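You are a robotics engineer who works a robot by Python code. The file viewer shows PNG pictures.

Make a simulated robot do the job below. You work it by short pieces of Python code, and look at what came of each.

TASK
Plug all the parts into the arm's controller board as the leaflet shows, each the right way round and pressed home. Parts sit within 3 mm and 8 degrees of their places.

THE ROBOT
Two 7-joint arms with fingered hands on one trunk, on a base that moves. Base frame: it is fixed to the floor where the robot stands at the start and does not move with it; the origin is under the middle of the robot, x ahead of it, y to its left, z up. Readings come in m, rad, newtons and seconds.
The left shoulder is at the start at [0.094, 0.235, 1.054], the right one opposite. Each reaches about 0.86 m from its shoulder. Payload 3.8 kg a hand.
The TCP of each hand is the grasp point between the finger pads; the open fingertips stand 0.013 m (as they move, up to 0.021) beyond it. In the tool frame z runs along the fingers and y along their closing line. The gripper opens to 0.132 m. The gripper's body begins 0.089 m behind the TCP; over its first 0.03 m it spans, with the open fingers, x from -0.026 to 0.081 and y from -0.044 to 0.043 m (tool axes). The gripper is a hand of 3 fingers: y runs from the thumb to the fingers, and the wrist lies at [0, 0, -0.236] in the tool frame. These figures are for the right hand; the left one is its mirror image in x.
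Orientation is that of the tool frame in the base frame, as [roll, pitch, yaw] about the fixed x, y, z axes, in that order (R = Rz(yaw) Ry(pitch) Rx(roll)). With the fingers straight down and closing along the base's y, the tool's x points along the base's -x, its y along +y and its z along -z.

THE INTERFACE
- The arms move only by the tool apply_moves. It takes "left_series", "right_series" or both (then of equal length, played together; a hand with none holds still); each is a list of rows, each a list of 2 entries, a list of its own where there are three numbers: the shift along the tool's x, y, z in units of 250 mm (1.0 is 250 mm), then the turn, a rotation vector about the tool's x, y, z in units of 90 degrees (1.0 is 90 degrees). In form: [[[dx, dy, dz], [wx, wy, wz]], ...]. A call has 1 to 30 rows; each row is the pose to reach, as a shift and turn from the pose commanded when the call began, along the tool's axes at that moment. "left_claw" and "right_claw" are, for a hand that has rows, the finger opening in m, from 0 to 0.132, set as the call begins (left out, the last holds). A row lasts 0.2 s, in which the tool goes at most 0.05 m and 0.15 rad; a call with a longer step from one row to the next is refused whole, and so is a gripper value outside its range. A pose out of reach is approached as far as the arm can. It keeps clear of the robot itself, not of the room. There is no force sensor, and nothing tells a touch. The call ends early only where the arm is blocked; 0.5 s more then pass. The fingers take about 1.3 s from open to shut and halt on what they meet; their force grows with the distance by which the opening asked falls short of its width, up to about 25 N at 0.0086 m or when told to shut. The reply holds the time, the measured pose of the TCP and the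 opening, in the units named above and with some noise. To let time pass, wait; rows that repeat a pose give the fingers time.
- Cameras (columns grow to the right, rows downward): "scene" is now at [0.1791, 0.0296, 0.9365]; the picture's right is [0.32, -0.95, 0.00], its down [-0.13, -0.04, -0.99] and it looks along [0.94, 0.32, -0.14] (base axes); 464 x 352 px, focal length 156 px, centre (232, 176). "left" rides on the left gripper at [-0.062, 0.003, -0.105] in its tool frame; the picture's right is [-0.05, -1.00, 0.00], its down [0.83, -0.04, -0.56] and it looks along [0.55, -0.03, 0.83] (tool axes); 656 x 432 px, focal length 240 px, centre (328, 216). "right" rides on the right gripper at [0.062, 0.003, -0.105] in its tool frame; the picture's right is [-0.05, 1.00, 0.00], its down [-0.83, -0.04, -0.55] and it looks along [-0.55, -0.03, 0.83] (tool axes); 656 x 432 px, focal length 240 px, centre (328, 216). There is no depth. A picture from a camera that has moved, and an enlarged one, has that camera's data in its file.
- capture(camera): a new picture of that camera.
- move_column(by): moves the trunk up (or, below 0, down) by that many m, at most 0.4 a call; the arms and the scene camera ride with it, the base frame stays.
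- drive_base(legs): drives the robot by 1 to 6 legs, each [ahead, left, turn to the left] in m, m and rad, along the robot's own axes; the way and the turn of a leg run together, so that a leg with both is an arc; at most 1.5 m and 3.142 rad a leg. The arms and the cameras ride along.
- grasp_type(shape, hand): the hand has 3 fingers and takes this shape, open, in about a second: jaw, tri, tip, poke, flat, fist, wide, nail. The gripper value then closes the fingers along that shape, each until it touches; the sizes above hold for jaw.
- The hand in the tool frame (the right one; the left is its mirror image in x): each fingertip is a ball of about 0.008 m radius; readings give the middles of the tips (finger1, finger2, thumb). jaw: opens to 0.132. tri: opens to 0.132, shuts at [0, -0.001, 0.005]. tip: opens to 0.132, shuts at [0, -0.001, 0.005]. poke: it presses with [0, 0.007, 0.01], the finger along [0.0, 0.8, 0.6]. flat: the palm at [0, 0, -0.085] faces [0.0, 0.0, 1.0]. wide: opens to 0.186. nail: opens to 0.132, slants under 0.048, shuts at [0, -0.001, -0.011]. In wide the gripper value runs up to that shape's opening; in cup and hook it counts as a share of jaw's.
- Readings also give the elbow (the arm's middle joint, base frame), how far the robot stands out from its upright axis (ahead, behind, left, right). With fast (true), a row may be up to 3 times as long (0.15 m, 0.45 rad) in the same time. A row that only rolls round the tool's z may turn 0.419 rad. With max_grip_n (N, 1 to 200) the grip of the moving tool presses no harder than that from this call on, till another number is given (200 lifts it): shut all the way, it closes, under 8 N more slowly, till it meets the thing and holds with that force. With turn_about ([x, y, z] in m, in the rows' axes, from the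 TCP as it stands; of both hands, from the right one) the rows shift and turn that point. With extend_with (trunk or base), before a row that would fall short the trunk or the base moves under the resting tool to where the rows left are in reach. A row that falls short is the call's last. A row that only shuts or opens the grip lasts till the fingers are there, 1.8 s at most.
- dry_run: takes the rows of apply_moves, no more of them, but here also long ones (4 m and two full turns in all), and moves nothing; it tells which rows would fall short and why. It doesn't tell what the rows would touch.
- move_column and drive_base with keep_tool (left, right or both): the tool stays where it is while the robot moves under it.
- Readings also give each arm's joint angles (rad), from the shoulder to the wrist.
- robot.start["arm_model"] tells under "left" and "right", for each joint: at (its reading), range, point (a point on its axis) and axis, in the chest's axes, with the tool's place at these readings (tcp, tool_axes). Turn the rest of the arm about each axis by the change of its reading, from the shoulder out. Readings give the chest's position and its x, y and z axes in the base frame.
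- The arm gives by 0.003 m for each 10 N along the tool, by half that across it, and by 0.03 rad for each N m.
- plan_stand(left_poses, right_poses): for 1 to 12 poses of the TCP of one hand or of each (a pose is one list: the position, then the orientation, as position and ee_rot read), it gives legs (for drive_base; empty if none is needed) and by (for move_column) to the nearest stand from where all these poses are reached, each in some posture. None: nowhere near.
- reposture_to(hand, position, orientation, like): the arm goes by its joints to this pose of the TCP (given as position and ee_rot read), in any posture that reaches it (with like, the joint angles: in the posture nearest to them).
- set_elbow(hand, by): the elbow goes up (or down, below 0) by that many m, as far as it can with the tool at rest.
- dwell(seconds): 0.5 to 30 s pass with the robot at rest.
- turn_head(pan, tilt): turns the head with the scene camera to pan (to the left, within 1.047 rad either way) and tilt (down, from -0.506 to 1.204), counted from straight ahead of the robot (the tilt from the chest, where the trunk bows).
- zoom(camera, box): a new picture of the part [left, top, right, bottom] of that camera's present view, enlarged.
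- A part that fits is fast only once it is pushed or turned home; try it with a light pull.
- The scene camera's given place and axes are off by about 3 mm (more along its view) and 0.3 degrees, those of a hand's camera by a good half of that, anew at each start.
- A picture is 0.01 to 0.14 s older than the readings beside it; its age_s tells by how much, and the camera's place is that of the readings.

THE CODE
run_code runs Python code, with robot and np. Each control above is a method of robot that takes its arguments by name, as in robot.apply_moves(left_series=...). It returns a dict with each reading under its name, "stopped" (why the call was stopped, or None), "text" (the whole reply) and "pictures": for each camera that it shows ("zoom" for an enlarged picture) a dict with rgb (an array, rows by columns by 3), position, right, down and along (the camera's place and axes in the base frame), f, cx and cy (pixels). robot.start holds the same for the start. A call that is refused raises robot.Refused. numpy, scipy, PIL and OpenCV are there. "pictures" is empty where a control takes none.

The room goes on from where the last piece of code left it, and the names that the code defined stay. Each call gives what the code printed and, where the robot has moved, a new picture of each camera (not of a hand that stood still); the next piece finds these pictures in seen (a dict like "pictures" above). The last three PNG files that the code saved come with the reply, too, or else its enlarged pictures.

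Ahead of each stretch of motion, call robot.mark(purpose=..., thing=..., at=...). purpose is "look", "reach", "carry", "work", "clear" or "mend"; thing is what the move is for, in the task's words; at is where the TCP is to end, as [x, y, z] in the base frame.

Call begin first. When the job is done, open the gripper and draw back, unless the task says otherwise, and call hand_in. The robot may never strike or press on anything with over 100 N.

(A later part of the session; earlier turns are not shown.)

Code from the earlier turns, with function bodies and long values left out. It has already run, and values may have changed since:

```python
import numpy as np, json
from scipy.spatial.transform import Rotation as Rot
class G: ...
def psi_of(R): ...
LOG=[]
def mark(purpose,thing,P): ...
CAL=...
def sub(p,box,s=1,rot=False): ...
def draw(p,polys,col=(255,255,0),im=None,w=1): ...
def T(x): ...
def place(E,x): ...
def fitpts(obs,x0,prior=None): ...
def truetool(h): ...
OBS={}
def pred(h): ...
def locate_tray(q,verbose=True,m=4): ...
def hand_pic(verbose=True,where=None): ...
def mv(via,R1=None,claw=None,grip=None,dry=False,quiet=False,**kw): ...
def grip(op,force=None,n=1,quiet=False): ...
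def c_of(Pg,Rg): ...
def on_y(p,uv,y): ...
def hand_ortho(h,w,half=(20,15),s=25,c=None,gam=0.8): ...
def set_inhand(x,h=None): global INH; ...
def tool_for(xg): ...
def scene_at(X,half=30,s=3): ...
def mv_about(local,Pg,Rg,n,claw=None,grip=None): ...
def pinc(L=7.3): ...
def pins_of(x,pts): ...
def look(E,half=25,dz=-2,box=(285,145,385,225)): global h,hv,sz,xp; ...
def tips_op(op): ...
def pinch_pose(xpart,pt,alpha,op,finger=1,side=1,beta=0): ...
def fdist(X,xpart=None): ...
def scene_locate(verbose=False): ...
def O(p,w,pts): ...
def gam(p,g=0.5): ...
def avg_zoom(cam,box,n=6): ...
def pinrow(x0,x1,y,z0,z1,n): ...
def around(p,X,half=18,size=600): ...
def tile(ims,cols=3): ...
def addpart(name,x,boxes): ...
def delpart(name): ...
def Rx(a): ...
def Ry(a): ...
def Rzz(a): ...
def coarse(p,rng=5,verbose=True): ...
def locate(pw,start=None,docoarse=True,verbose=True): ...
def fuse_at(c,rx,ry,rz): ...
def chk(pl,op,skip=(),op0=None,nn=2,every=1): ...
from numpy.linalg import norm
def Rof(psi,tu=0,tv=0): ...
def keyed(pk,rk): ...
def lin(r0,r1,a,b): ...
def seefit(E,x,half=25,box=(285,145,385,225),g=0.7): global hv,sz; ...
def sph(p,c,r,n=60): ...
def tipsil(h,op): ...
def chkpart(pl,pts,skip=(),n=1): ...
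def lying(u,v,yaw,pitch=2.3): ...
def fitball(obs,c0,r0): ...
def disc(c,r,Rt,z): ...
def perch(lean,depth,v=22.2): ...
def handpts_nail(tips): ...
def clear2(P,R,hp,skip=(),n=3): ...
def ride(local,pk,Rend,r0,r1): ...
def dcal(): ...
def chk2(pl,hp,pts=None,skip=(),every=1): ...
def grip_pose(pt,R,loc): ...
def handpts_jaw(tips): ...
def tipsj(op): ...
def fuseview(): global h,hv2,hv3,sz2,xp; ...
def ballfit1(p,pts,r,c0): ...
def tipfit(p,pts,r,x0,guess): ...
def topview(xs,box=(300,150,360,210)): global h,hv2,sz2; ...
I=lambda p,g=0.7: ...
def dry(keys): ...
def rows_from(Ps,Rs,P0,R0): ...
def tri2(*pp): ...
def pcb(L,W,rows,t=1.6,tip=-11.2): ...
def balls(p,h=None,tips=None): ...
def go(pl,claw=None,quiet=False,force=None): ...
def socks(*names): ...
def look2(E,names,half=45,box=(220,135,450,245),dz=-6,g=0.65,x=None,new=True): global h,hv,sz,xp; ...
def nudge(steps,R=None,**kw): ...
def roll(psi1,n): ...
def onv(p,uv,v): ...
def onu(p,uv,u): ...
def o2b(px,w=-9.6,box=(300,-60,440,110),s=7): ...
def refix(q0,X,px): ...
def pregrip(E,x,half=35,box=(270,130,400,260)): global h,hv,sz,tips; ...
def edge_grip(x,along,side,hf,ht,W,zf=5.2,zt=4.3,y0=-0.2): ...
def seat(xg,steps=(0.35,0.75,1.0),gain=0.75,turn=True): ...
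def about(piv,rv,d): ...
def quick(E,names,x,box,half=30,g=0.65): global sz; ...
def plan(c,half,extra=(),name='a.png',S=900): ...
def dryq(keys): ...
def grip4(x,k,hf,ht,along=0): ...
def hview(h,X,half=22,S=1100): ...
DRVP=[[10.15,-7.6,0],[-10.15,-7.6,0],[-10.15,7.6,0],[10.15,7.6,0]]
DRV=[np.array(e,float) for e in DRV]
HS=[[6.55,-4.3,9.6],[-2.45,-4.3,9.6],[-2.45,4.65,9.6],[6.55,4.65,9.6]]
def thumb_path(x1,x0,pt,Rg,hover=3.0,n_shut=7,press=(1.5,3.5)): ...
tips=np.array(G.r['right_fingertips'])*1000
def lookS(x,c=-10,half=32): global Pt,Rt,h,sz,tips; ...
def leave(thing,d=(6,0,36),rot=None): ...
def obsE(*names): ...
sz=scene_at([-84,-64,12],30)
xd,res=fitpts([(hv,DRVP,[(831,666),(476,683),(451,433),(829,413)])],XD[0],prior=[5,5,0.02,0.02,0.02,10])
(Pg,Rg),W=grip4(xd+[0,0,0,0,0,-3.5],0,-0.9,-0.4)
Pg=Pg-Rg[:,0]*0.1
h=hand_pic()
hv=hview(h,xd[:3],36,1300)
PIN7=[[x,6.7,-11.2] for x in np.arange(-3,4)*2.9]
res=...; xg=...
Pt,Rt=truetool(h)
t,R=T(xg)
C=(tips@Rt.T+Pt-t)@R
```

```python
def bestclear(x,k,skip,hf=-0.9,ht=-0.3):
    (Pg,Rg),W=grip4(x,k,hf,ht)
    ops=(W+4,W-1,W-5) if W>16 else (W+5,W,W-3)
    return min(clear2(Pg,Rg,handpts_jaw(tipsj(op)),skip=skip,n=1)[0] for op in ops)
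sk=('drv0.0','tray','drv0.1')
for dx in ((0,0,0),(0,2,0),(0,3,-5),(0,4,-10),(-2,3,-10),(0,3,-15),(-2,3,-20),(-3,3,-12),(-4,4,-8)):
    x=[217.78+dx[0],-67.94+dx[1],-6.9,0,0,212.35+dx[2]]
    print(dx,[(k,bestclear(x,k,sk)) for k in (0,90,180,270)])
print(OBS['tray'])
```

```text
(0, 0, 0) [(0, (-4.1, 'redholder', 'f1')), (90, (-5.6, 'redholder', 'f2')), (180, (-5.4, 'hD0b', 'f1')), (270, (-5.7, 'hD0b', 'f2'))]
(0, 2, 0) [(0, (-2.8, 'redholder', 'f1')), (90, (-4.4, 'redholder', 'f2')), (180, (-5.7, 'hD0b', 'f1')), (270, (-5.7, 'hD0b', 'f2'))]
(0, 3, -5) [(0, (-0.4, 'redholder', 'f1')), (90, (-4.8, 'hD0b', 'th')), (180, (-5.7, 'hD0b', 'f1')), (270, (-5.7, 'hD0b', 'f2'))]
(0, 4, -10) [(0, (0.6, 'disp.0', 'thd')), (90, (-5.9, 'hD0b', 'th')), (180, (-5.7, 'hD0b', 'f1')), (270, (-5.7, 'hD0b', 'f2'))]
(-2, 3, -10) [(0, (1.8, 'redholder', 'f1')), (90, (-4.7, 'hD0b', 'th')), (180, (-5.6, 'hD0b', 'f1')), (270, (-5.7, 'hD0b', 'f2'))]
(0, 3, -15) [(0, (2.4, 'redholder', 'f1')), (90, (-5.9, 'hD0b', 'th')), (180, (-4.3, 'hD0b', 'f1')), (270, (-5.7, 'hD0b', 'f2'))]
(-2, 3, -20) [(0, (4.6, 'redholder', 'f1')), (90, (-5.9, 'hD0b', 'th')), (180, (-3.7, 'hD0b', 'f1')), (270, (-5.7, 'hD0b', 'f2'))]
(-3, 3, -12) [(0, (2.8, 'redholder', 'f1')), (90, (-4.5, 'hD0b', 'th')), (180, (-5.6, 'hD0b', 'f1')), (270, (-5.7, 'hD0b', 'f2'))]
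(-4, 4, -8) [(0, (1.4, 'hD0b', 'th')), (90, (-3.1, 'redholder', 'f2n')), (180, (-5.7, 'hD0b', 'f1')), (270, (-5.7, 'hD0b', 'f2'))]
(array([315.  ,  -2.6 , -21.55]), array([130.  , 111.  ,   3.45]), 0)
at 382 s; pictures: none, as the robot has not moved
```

```python
set_inhand(xg);hp=handpts_jaw(tips)
for xt in ([215.8,-65.5,-7.0,xg[3],xg[4],195],[216.5,-66,-7.0,xg[3],xg[4],192],[216.5,-66.5,-7.0,xg[3],xg[4],189]):
    P1,R1=tool_for(xt);print(xt,P1.round(1),psi_of(R1))
    print('  held',clear2(P1,R1,hp,skip=sk,n=2),'open',clear2(P1,R1,handpts_jaw(tipsj(25)),skip=sk,n=2),'regrip',bestclear([xt[0],xt[1],-6.9,0,0,xt[5]],0,sk))
    t,R=T(xt);print('  open tips in part',((tipsj(25)@R1.T+P1-t)@R).round(1).tolist())
```

```text
in hand [0.88 3.04 3.5 ]
[215.8, -65.5, -7.0, np.float64(-1.2108831337266335), np.float64(1.0837664591620084), 195] [218.8 -64.5  -3.5] 182.42036698247068
  held [(0.9, 'hD0b', 'f2'), (7.5, 'redholder', 'f1')] open [(7.5, 'hD0b', 'f2'), (7.6, 'disp.0', 'thd')] regrip (3.3, 'redholder', 'f1')
  open tips in part [[19.2, 6.8, -0.8], [14.1, -16.0, -1.2], [-23.6, 4.4, -1.2]]
[216.5, -66, -7.0, np.float64(-1.2108831337266335), np.float64(1.0837664591620084), 192] [219.6 -65.2  -3.5] 179.42036698247068
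  held [(0.2, 'hD0b', 'f2'), (7.6, 'redholder', 'f1')] open [(6.1, 'hD0b', 'f2'), (9.3, 'disp.0', 'thd')] regrip (3.5, 'redholder', 'f1')
  open tips in part [[19.2, 6.8, -0.8], [14.1, -16.0, -1.2], [-23.6, 4.4, -1.2]]
[216.5, -66.5, -7.0, np.float64(-1.2108831337266335), np.float64(1.0837664591620084), 189] [219.6 -65.8  -3.5] 176.42036698247068
  held [(-0.0, 'hD0b', 'f2'), (8.1, 'redholder', 'f1')] open [(5.3, 'hD0b', 'f2'), (10.3, 'redholder', 'f1')] regrip (4.0, 'redholder', 'f1')
  open tips in part [[19.2, 6.8, -0.8], [14.1, -16.0, -1.2], [-23.6, 4.4, -1.2]]
at 382 s; pictures: none, as the robot has not moved
```

```python
xt=[215.9,-66.3,-6.9,xg[3],xg[4],195];P1,R1=tool_for(xt);mark('mend','red driver',P1)
Pc,Rc=c_of(P1,R1);P0,R0=G.cmd;d=Pc-P0;rv=Rot.from_matrix(R0.T@Rc).as_rotvec()
F=[(0.1,0.0,1.8),(0.5,0.35,2.0),(0.9,0.8,1.8),(1,1,1.0),(1,1,0.1)]
pl=(np.array([P0+d*a+[0,0,z] for a,b,z in F]),[R0@Rot.from_rotvec(rv*b).as_matrix() for a,b,z in F],P0,R0)
chk2(pl,hp,skip=sk)
r=go(pl)
h=hand_pic();xp=pred(h);print(xp.round(2),np.round(np.array(G.r['right_fingertips'])*1000,1).tolist())
hv=sub(h,(275,140,390,245),1100/105/6);draw(gam(hv,0.7),place(DRV,xp)).save('a.png')
```

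```text
0 [220.3 -66.   -1.8] [(0.0, 'redholder', 'f1'), (6.0, 'disp.0', 'thd')] 
1 [219.7 -65.7  -1.5] [(2.4, 'redholder', 'f1'), (5.1, 'hD0b', 'f2')] 
2 [219.1 -65.4  -1.7] [(2.9, 'hD0b', 'f2'), (5.6, 'redholder', 'f1')] 
3 [218.9 -65.3  -2.4] [(1.7, 'hD0b', 'f2'), (6.9, 'redholder', 'f1')] 
4 [218.9 -65.3  -3.3] [(1.5, 'hD0b', 'f2'), (6.8, 'redholder', 'f1')] 
t 382.9 P [218.04 -65.11  -3.68] psi 182.39 tilt [-0.91  0.36] open 12.9 stopped None q [ 2.14  1.49 -1.56  2.37  1.72 -1.34 -0.3 ]
tray fix 11 adj [ 0.51 -0.31  0.59  0.01 -3.31  1.98] res {} rms 0.05
true tool [218.78 -65.42  -3.11] psi 182.51 tilt [-0.72  0.36] true-cmd [ 0.13 -0.85  1.25]
[ 215.74  -66.41   -6.57   -1.13    1.17 -164.91] [[12.9, 16.0, 3.8], [-12.5, 12.7, 5.0], [0.4, -15.7, 4.1]]
at 383 s; pictures: scene, right, a.png
```

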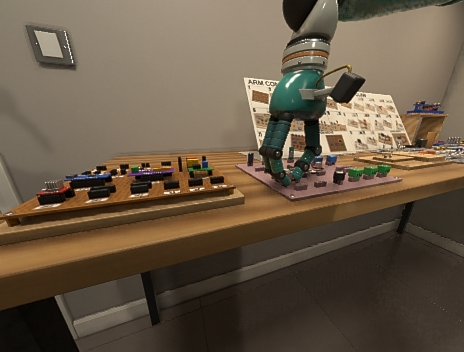

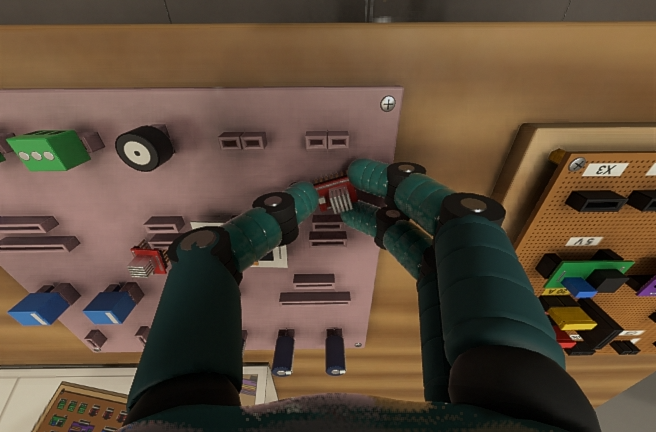

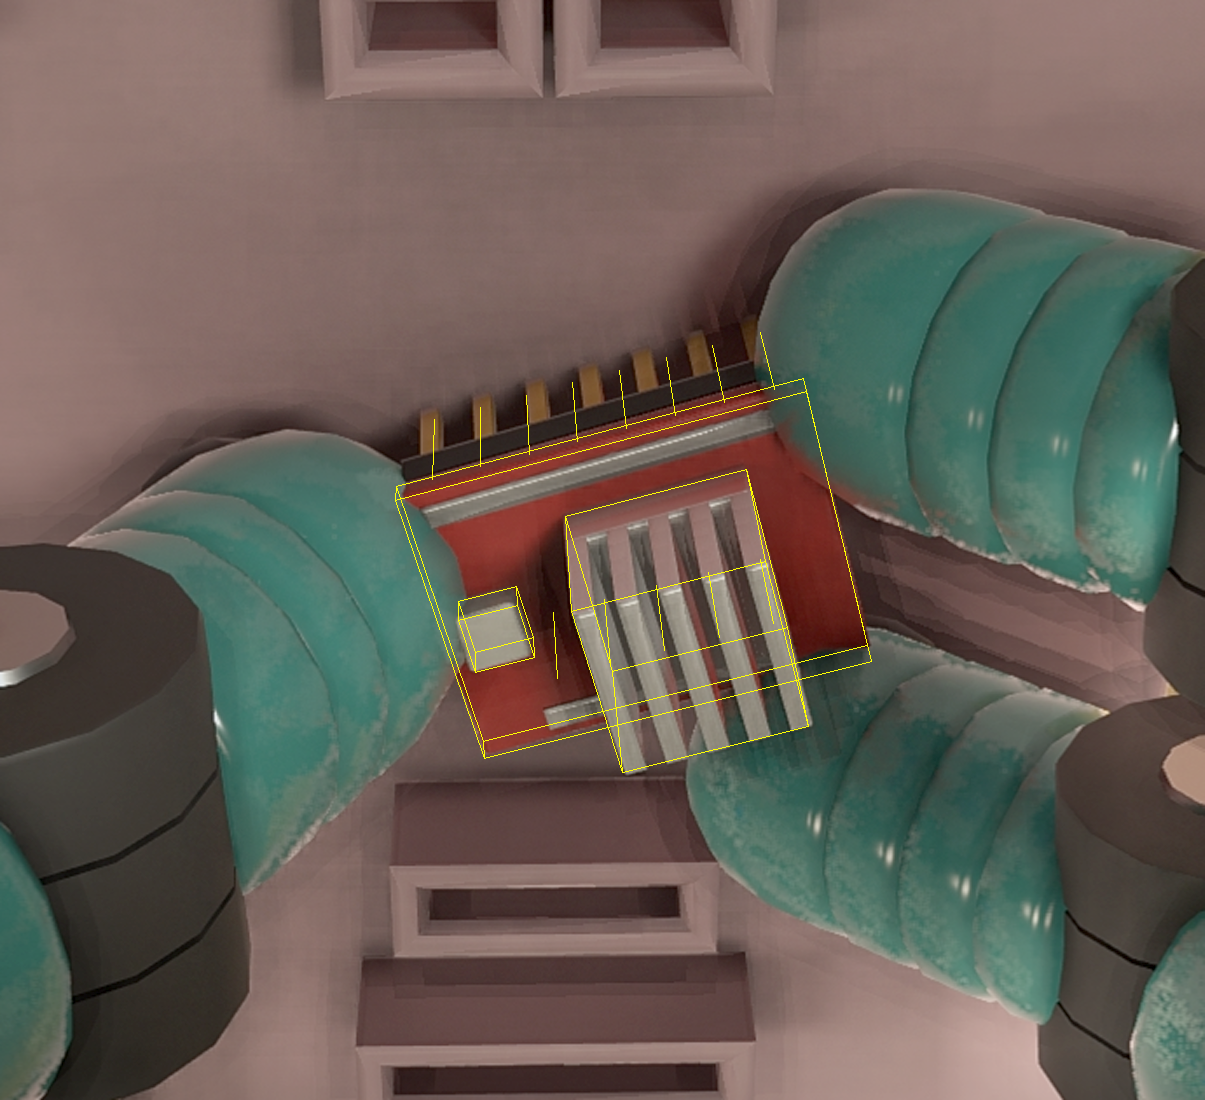

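```python
xd=np.array([xp[0],xp[1],-6.9,0,0,xp[5]%360])
(Pg,Rg),W=grip4(xd,0,-1.0,-0.3);Pc,Rc=c_of(Pg,Rg);P0,R0=G.cmd;d=Pc-P0;rv=Rot.from_matrix(R0.T@Rc).as_rotvec();print(Pg,d)
F=[0,0,0,0.35,0.8,1]
pl=(np.array([P0+d*a for a in F]),[R0@Rot.from_rotvec(rv*b).as_matrix() for b in F],P0,R0)
r=go(pl,claw=27,force=200)
pregrip(DRV,xd,half=30,box=(275,140,390,245));print('err in tool axes',((truetool(h)[0]-Pg)@Rg).round(2))
draw(gam(hv,0.7),place(DRV,xd)).save('a.png')
```

```text
[216.4397 -66.2225  -2.8042] [-2.3355 -0.7989  0.302 ]
t 385.4 P [216.33 -65.81  -3.08] psi 194.89 tilt [-0.59 -0.16] open 27.3 stopped None q [ 2.13  1.48 -1.54  2.36  1.73 -1.35 -0.51]
tray fix 10 adj [ 0.69  0.17  0.6  -1.55 -1.9   2.31] res {'hSL': 0.41} rms 0.11
true tool [217.09 -65.84  -2.6 ] psi 195.02 tilt [-0.48 -0.25] true-cmd [ 0.78 -0.47  1.45]
open 27.3 [[12.9, 20.6, 4.8], [-12.1, 21.5, 5.0], [0.3, -23.2, 4.4]] 
tips in part frame [[19.2, 12.68, -0.29], [20.08, -12.32, -0.53], [-24.61, 0.13, -0.32]]
err in tool axes [-0.2  -0.72 -0.2 ]
at 385 s; pictures: scene, right, b.png, a.png
```

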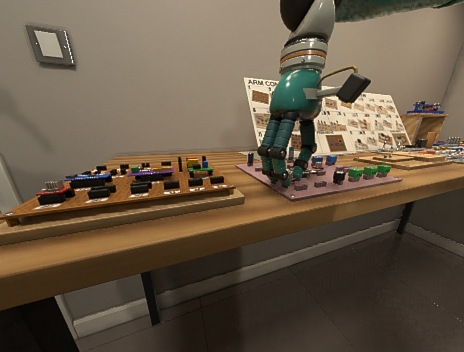

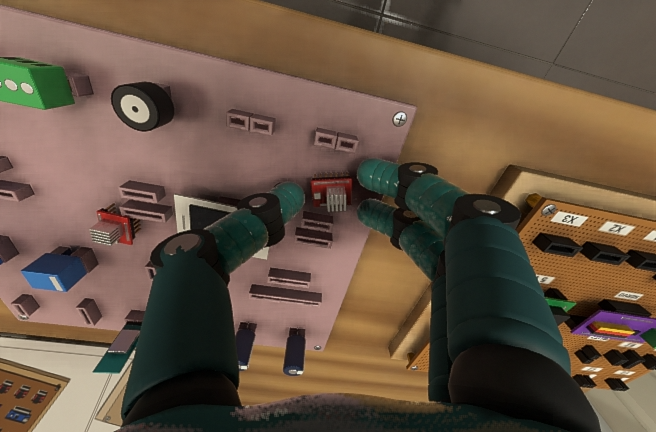

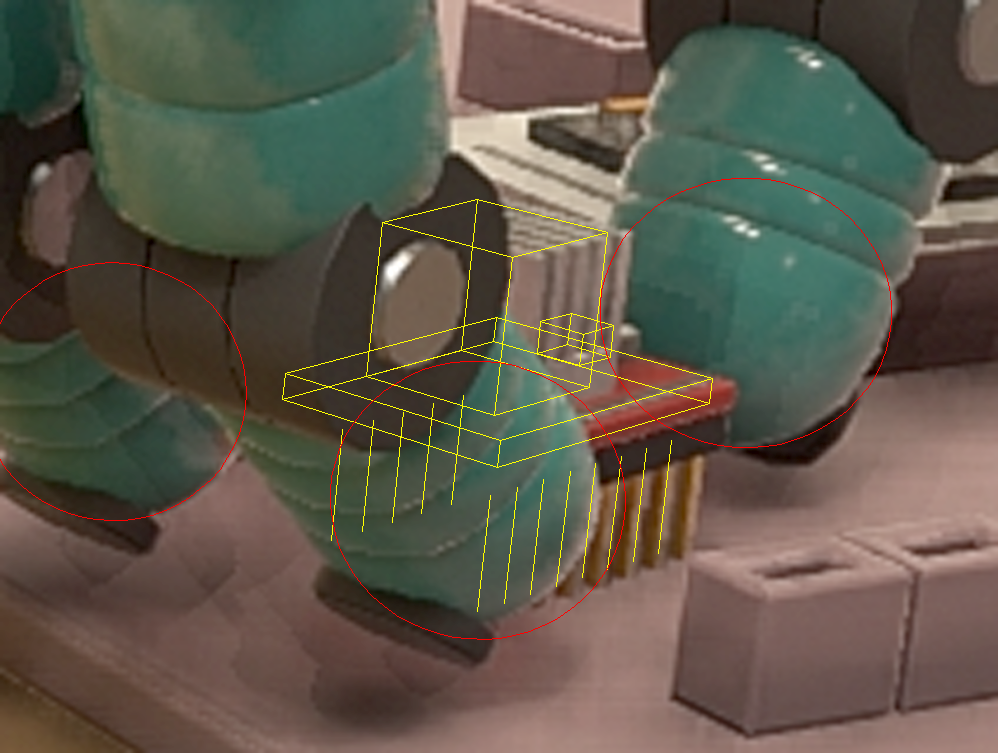

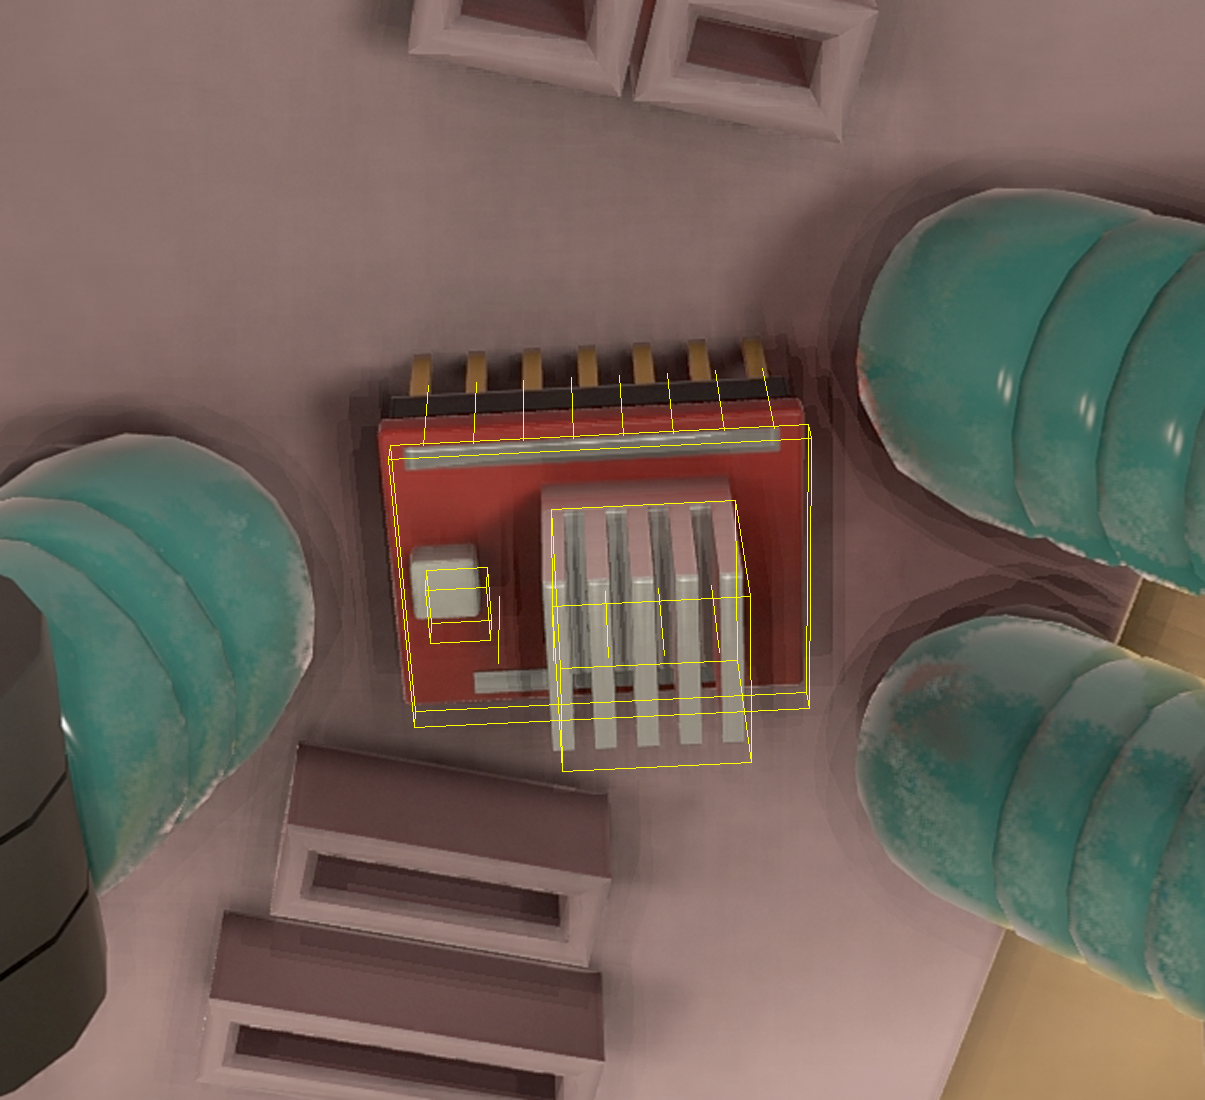

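```python
xd,res=fitpts([(hv,DRVP,[(805,685),(405,703),(379,432),(802,414)])],xd,prior=[5,5,0.02,0.02,0.02,10]);print(xd.round(2),np.round(res,2))
(Pg,Rg),W=grip4(xd,0,-1.0,-0.3);Pc,Rc=c_of(Pg,Rg);d=Pc-G.cmd[0];print(Pg,d,(d@Rg).round(2))
r=nudge([d*[1.1,1.1,1]],R=Rc)
pregrip(DRV,xd,half=30,box=(275,140,390,245));print('err in tool axes',((truetool(h)[0]-Pg)@Rg).round(2))
draw(gam(hv,0.7),place(DRV,xd)).save('a.png')
```

```text
[216.48 -67.73  -6.9    0.    -0.   195.03] [-0.11  0.02  0.01  0.05 -0.    0.04  0.11 -0.1   0.02 -0.04 -0.    0.   -0.   -0.  ]
[217.1848 -67.542   -2.8044] [ 0.0969 -1.7037 -0.2   ] [1.67 0.35 0.2 ]
t 386.0 P [217.07 -67.1   -2.88] psi 194.83 tilt [-0.59 -0.16] open 27.3 stopped None q [ 2.13  1.48 -1.54  2.37  1.73 -1.35 -0.5 ]
tray fix 10 adj [ 0.11 -0.59  0.44 -1.24 -1.72  1.71] res {'hSL': 0.44} rms 0.12
true tool [217.25 -67.85  -2.54] psi 194.93 tilt [-0.49 -0.23] true-cmd [ 0.84 -0.6   1.72]
open 27.3 [[12.9, 20.6, 4.8], [-12.1, 21.5, 5.0], [0.3, -23.2, 4.4]] 
tips in part frame [[19.95, 13.18, -0.23], [20.81, -11.82, -0.46], [-23.87, 0.66, -0.25]]
err in tool axes [ 0.31  0.01 -0.26]
at 386 s; pictures: scene, b.png, a.png
```

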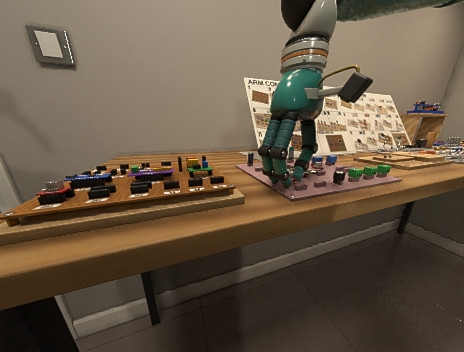

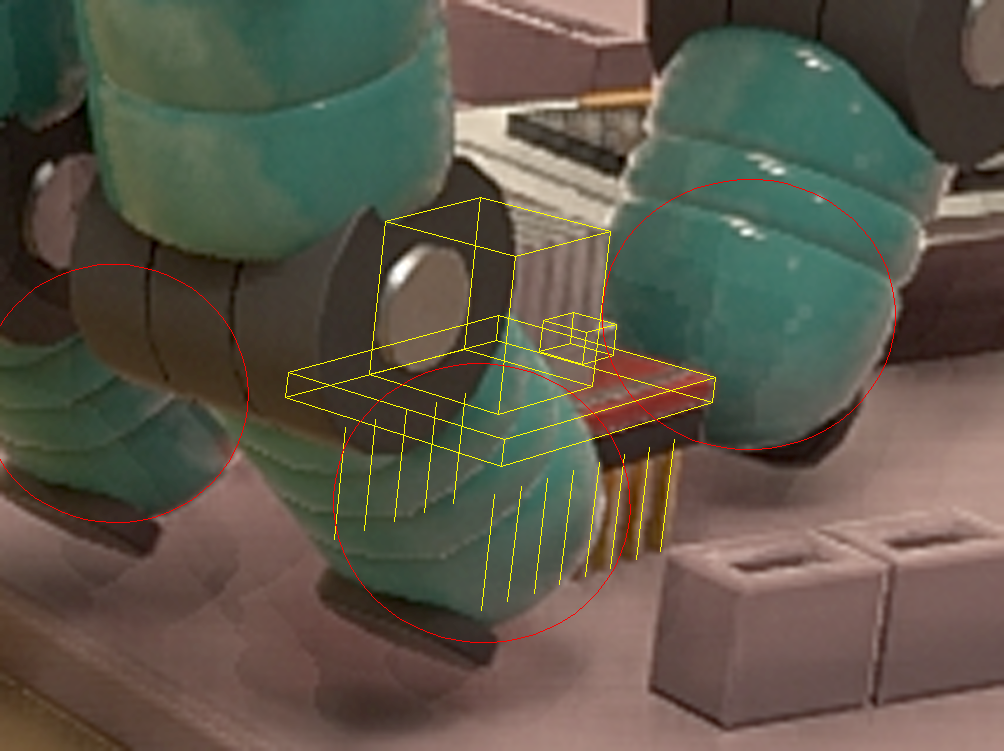

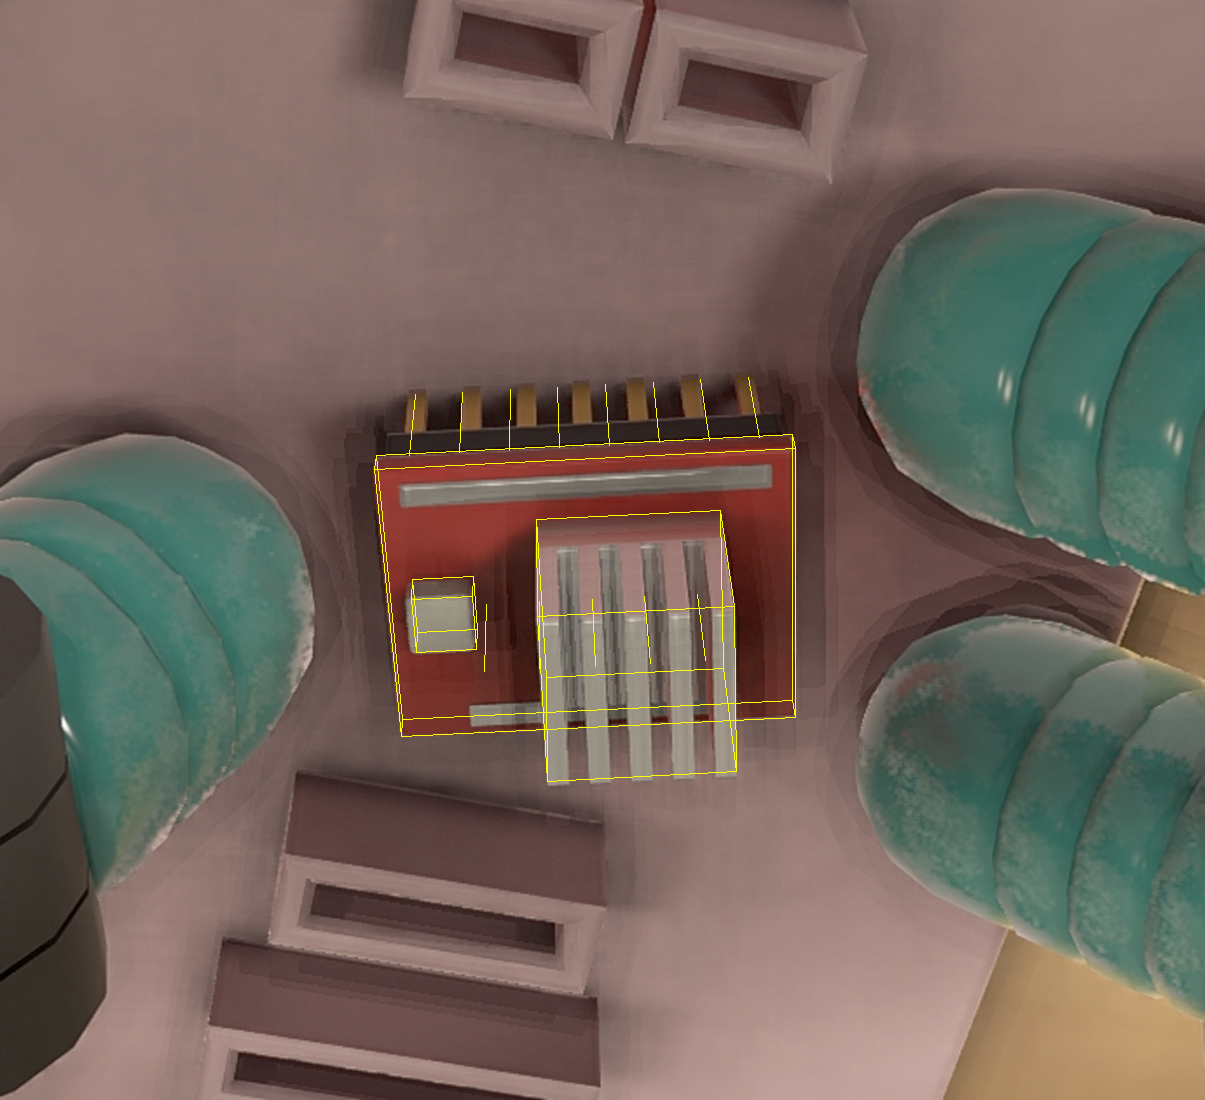

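```python
P0,R0=G.cmd
r=nudge([-R0[:,0]*0.45+[0,0,-0.3]],R=Rot.from_rotvec([0,0,np.radians(0.8)]).as_matrix()@R0)
h=hand_pic();e=(truetool(h)[0]-Pg)@Rg;print('err in tool axes',e.round(2))
if abs(e[0])<0.3:
    r=nudge([(0,0,0)]*4,claw=7,force=6)
    pregrip(DRV,xd,half=30,box=(275,140,390,245))
else: hv=sub(h,(275,140,390,245),1100/105/6)
draw(gam(hv,0.7),place(DRV,xd)).save('a.png')
```

```text
t 386.7 P [216.21 -65.12  -2.68] psi 195.75 tilt [-0.32 -0.27] open 27.6 stopped None q [ 2.13  1.48 -1.54  2.36  1.73 -1.36 -0.52]
tray fix 10 adj [ 0.54 -1.61 -0.9  -1.41 -2.65  0.44] res {'hSL': 0.4} rms 0.11
true tool [217.01 -66.89  -3.71] psi 195.77 tilt [-0.16 -0.35] true-cmd [ 0.71 -0.08  0.85]
err in tool axes [-0.68 -0.01  0.9 ]
at 387 s; pictures: scene, a.png
```

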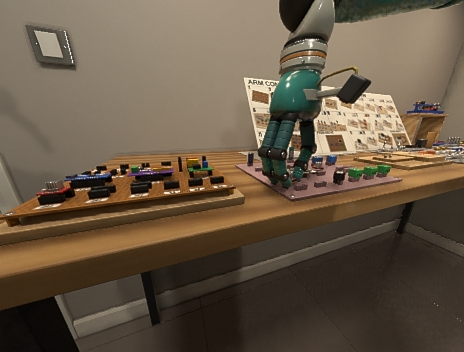

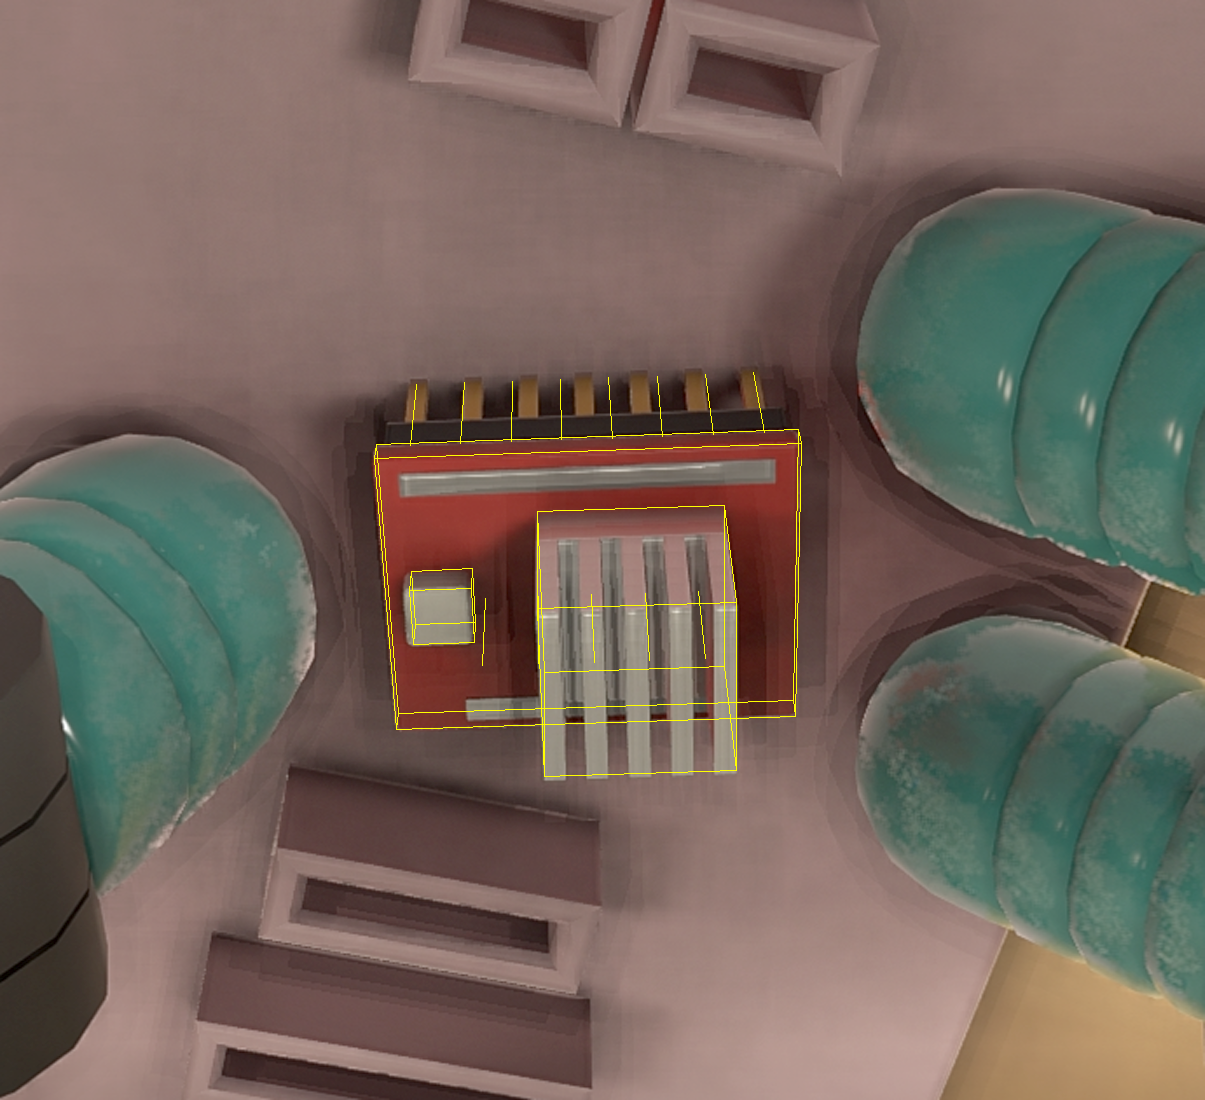

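```python
P0,R0=G.cmd
r=nudge([R0[:,0]*0.5+[0,0,0.2]])
h=hand_pic();e=(truetool(h)[0]-Pg)@Rg;print('err in tool axes',e.round(2))
if -0.42<e[0]<0.33:
    r=nudge([(0,0,0)]*4,claw=7,force=6)
    pregrip(DRV,xd,half=30,box=(275,140,390,245))
else: hv=sub(h,(275,140,390,245),1100/105/6)
draw(gam(hv,0.7),place(DRV,xd)).save('a.png')
```

```text
t 386.9 P [216.   -65.05  -2.68] psi 195.75 tilt [-0.32 -0.27] open 27.6 stopped None q [ 2.13  1.48 -1.54  2.36  1.73 -1.36 -0.52]
tray fix 10 adj [ 0.71 -1.8  -0.8  -1.26 -2.34  0.59] res {'hSL': 0.42} rms 0.11
true tool [216.92 -67.    -3.59] psi 195.78 tilt [-0.18 -0.34] true-cmd [0.48 0.3  0.77]
err in tool axes [-0.6   0.11  0.79]
at 387 s; pictures: scene, a.png
```

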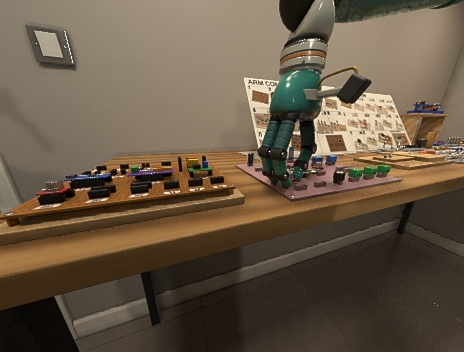

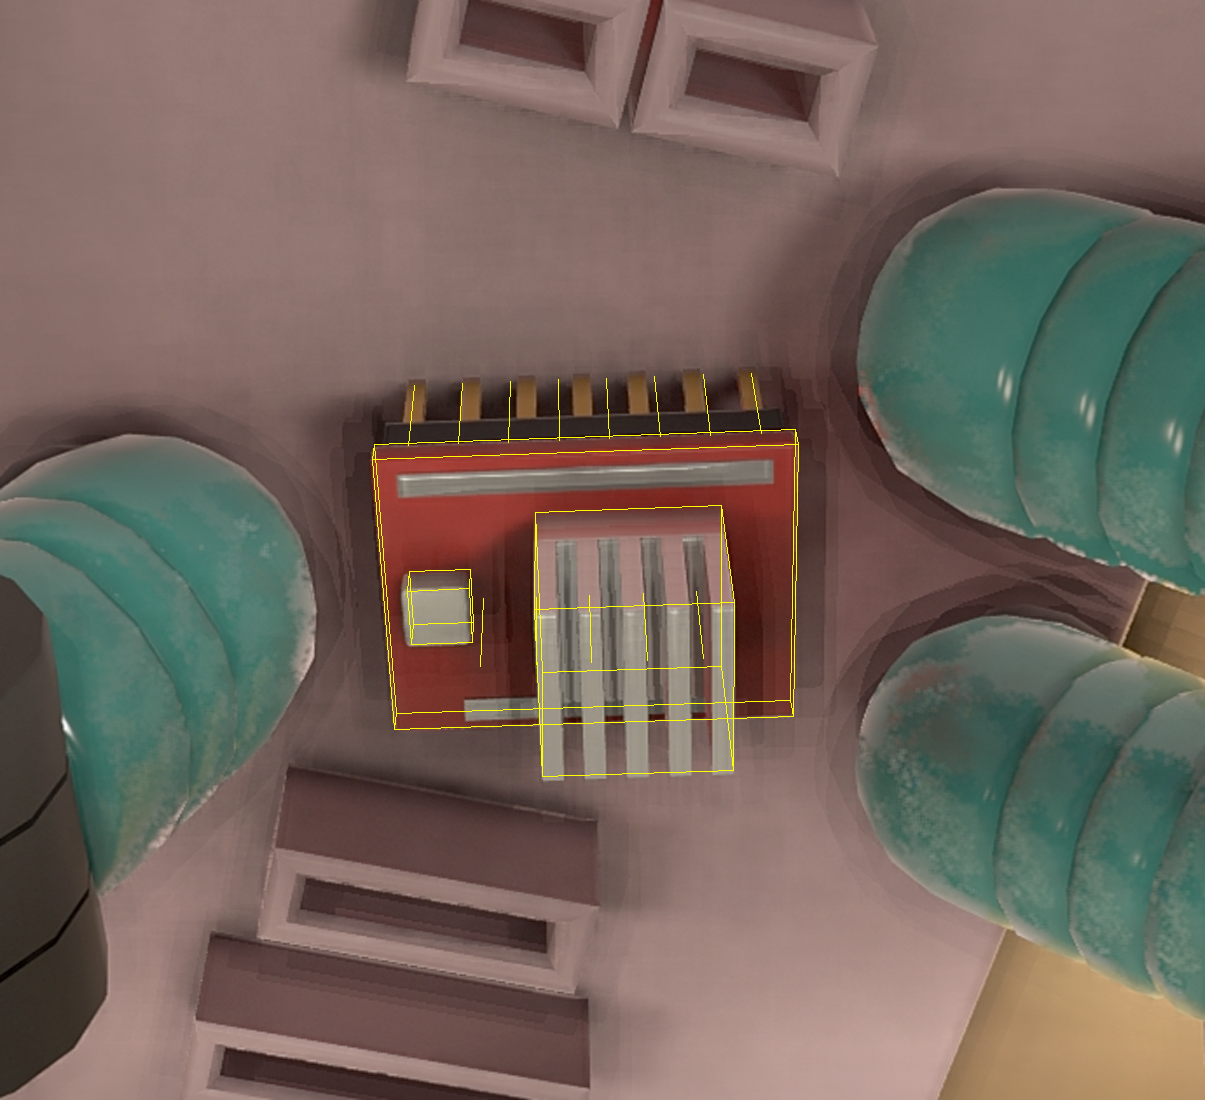

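```python
P0,R0=G.cmd
r=nudge([R0[:,0]*0.35+[0,0,0.5]])
h=hand_pic();e=(truetool(h)[0]-Pg)@Rg;print('err in tool axes',e.round(2))
if -0.42<e[0]<0.35:
    r=nudge([(0,0,0)]*4,claw=7,force=6)
    pregrip(DRV,xd,half=30,box=(275,140,390,245))
else: hv=sub(h,(275,140,390,245),1100/105/6)
draw(gam(hv,0.7),place(DRV,xd)).save('a.png')
```

```text
t 387.3 P [215.9  -67.41  -3.08] psi 195.75 tilt [-0.32 -0.27] open 27.6 stopped None q [ 2.13  1.48 -1.54  2.37  1.73 -1.36 -0.52]
tray fix 10 adj [ 1.44 -0.78  0.58 -1.01 -2.29  0.36] res {'hSL': 0.42} rms 0.11
true tool [217.56 -68.3   -2.59] psi 195.77 tilt [-0.19 -0.33] true-cmd [ 1.03 -0.67  1.26]
err in tool axes [ 0.83 -0.16 -0.21]
at 387 s; pictures: scene, a.png
```

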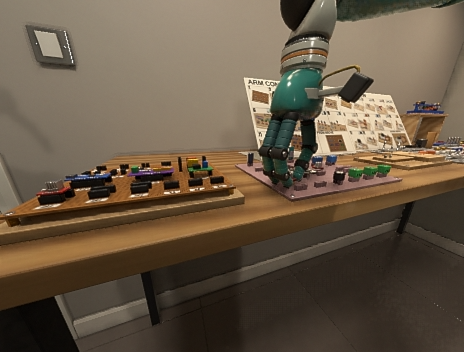

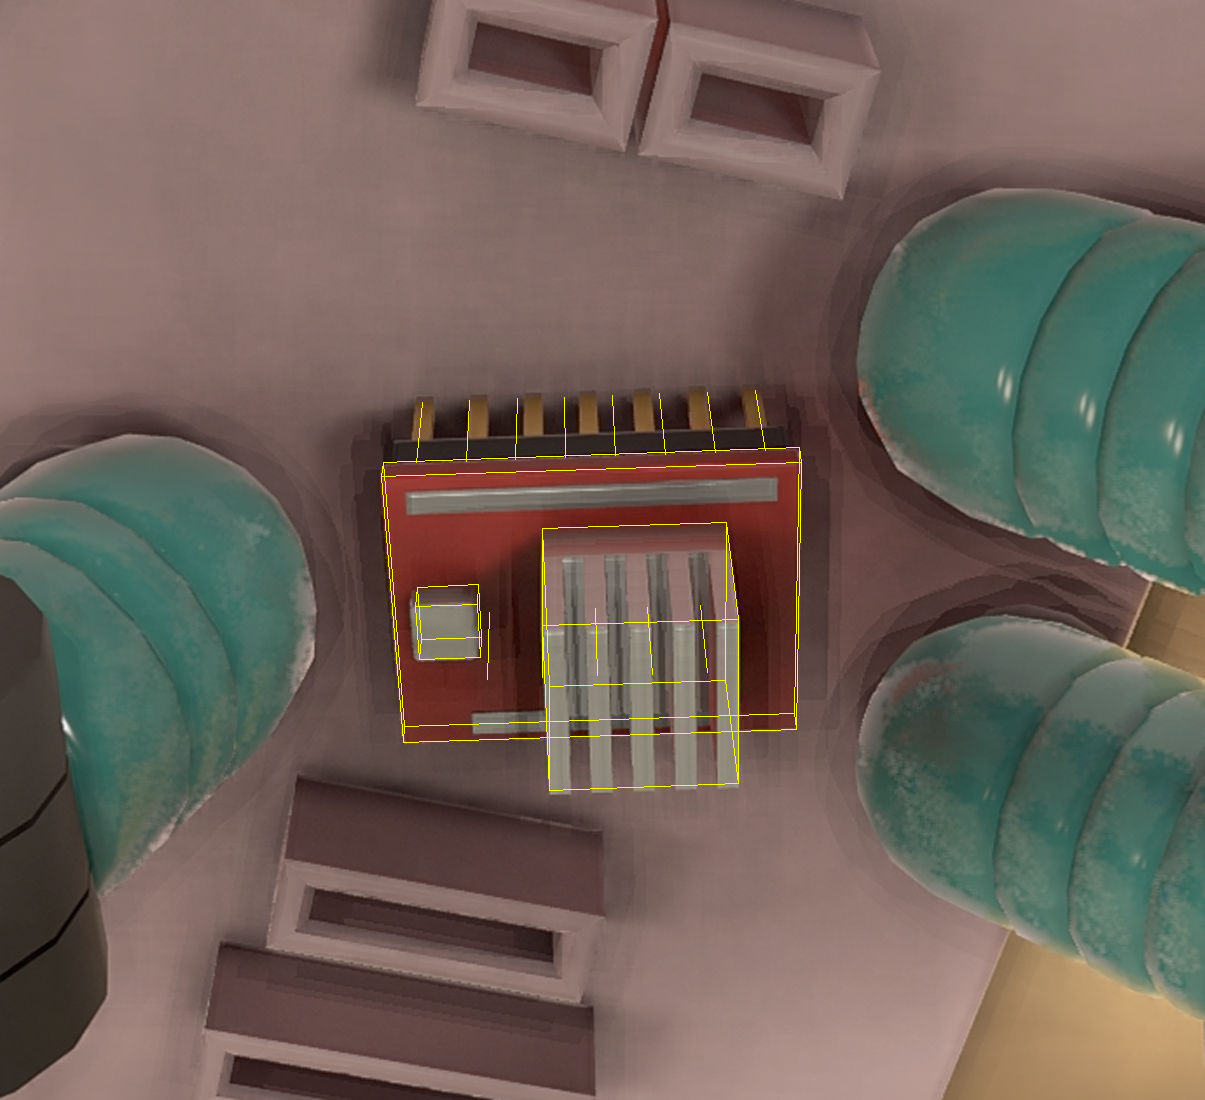

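```python
for L in LOG[-8:]:
    print(np.round(L['right_joint angles'],4),np.round(L['chest position'],4),L['cmd'][0].round(2))
Q=np.array([L['right_joint angles'] for L in LOG[-60:]])
for j in range(7):
    d=np.diff(np.unique(np.round(Q[:,j],5)));print(j,np.sort(d)[:8].round(5))
print([ (truetool(c['pb'])[0]).round(2).tolist() for c in CAL[-8:]])
```

```text
[ 2.103  1.497 -1.518  2.363  1.721 -1.353 -0.606] [0.276  0.481  1.0486] [220.3  -65.25  -3.83]
[ 2.1    1.497 -1.518  2.367  1.716 -1.349 -0.6  ] [0.276  0.481  1.0486] [220.1  -65.35  -4.63]
[ 2.142  1.492 -1.56   2.367  1.717 -1.339 -0.295] [0.2768 0.4824 1.0482] [218.65 -64.57  -4.36]
[ 2.128  1.48  -1.539  2.358  1.728 -1.354 -0.51 ] [0.2769 0.4824 1.0482] [216.31 -65.37  -4.06]
[ 2.128  1.484 -1.539  2.365  1.728 -1.354 -0.504] [0.2768 0.4824 1.0482] [216.42 -67.25  -4.26]
[ 2.126  1.475 -1.539  2.36   1.726 -1.358 -0.517] [0.2768 0.4824 1.0482] [216.3  -66.81  -4.56]
[ 2.126  1.475 -1.539  2.361  1.726 -1.358 -0.517] [0.2769 0.4824 1.0482] [216.44 -67.29  -4.36]
[ 2.128  1.48  -1.538  2.365  1.728 -1.36  -0.515] [0.2768 0.4824 1.0482] [216.53 -67.63  -3.86]
0 [0.001 0.001 0.001 0.002 0.002 0.002 0.002 0.002]
1 [0.001 0.001 0.001 0.001 0.001 0.002 0.002 0.002]
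2 [0.001 0.001 0.001 0.001 0.002 0.002 0.002 0.002]
3 [0.001 0.001 0.001 0.002 0.002 0.002 0.002 0.002]
4 [0.001 0.001 0.001 0.001 0.001 0.002 0.002 0.002]
5 [0.001 0.001 0.001 0.001 0.001 0.002 0.002 0.002]
6 [0.001 0.001 0.001 0.001 0.002 0.002 0.002 0.002]
[[220.7, -65.29, -2.22], [220.4, -66.09, -3.6], [218.78, -65.42, -3.11], [217.09, -65.84, -2.6], [217.25, -67.85, -2.54], [217.01, -66.89, -3.71], [216.92, -67.0, -3.59], [217.56, -68.3, -2.59]]
at 387 s; pictures: none, as the robot has not moved
```

```python
def wrist_step(dx,dy=0):
    "shift the TCP by dx,dy (tool axes, mm) by turning about the wrist centre"
    P0,R0=G.cmd;Q=Rot.from_rotvec([-dy/236,dx/236,0]).as_matrix();w=np.array([0,0,-236.])
    return go((np.array([P0+R0@(w-Q@w)]),[R0@Q],P0,R0))
r=wrist_step(-0.9)
h=hand_pic();e=(truetool(h)[0]-Pg)@Rg;print('err in tool axes',e.round(2))
if -0.45<e[0]<0.45:
    r=nudge([(0,0,0)]*4,claw=7,force=6)
    pregrip(DRV,xd,half=30,box=(275,140,390,245))
else: hv=sub(h,(275,140,390,245),1100/105/6)
draw(gam(hv,0.7),place(DRV,xd)).save('a.png')
```

```text
t 387.8 P [216.88 -66.63  -3.48] psi 195.63 tilt [-0.19  0.13] open 27.6 stopped None q [ 2.13  1.48 -1.54  2.37  1.72 -1.36 -0.51]
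tray fix 10 adj [-0.1  -0.34  1.01 -0.19 -2.84  1.92] res {'hSL': 0.41} rms 0.11
true tool [216.97 -67.01  -2.52] psi 195.74 tilt [-0.03  0.11] true-cmd [ 0.68 -0.25  1.33]
err in tool axes [-0.57  0.07 -0.28]
at 388 s; pictures: scene, a.png
```

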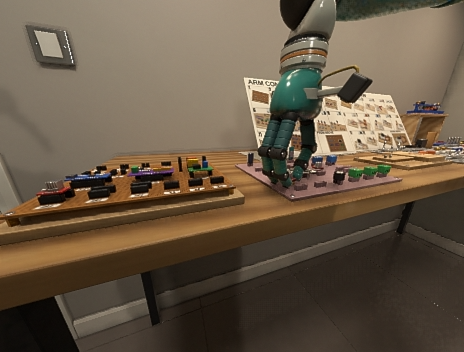

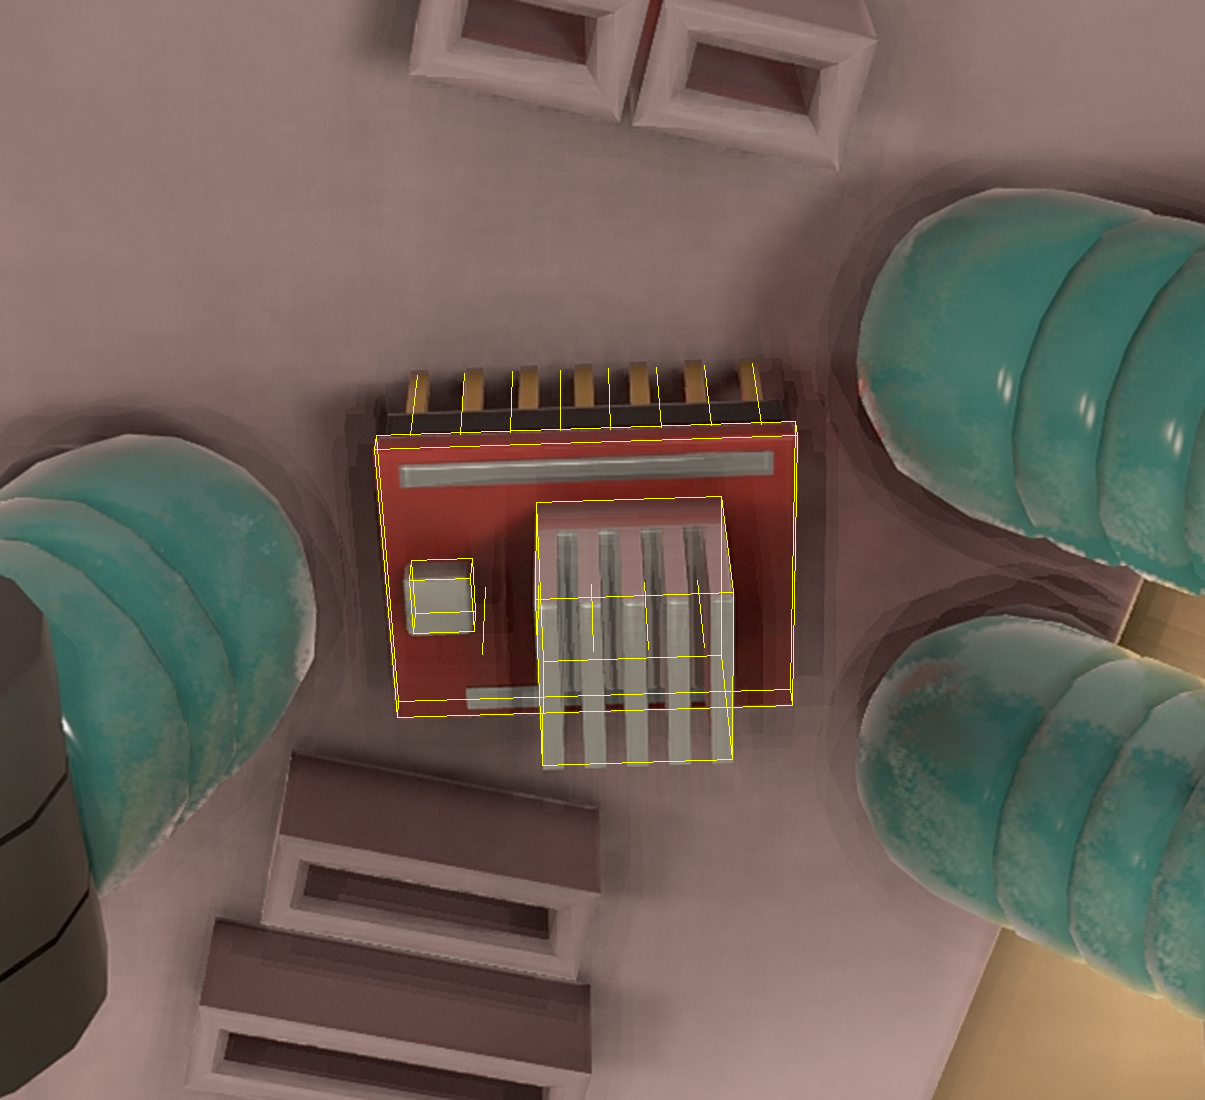

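```python
r=nudge([(0,0,0)]*4,claw=7,force=6)
pregrip(DRV,xd,half=30,box=(275,140,390,245))
draw(gam(hv,0.7),place(DRV,xd)).save('a.png')
```

```text
t 389.4 P [216.86 -66.53  -3.48] psi 195.63 tilt [-0.19  0.13] open 15.4 stopped None q [ 2.13  1.48 -1.54  2.37  1.72 -1.36 -0.51]
tray fix 10 adj [-0.08 -0.41  1.05  0.27 -2.94  2.27] res {'hSL': 0.41} rms 0.11
true tool [216.96 -66.95  -2.47] psi 195.76 tilt [-0.02  0.14] true-cmd [ 0.68 -0.18  1.39]
open 15.4 [[11.3, 15.8, 5.2], [-12.1, 14.4, 5.3], [-0.1, -17.3, 4.9]] 
tips in part frame [[14.98, 10.85, -0.8], [13.88, -12.56, -0.84], [-17.97, -0.97, -0.46]]
at 389 s; pictures: scene, right, b.png, a.png
```

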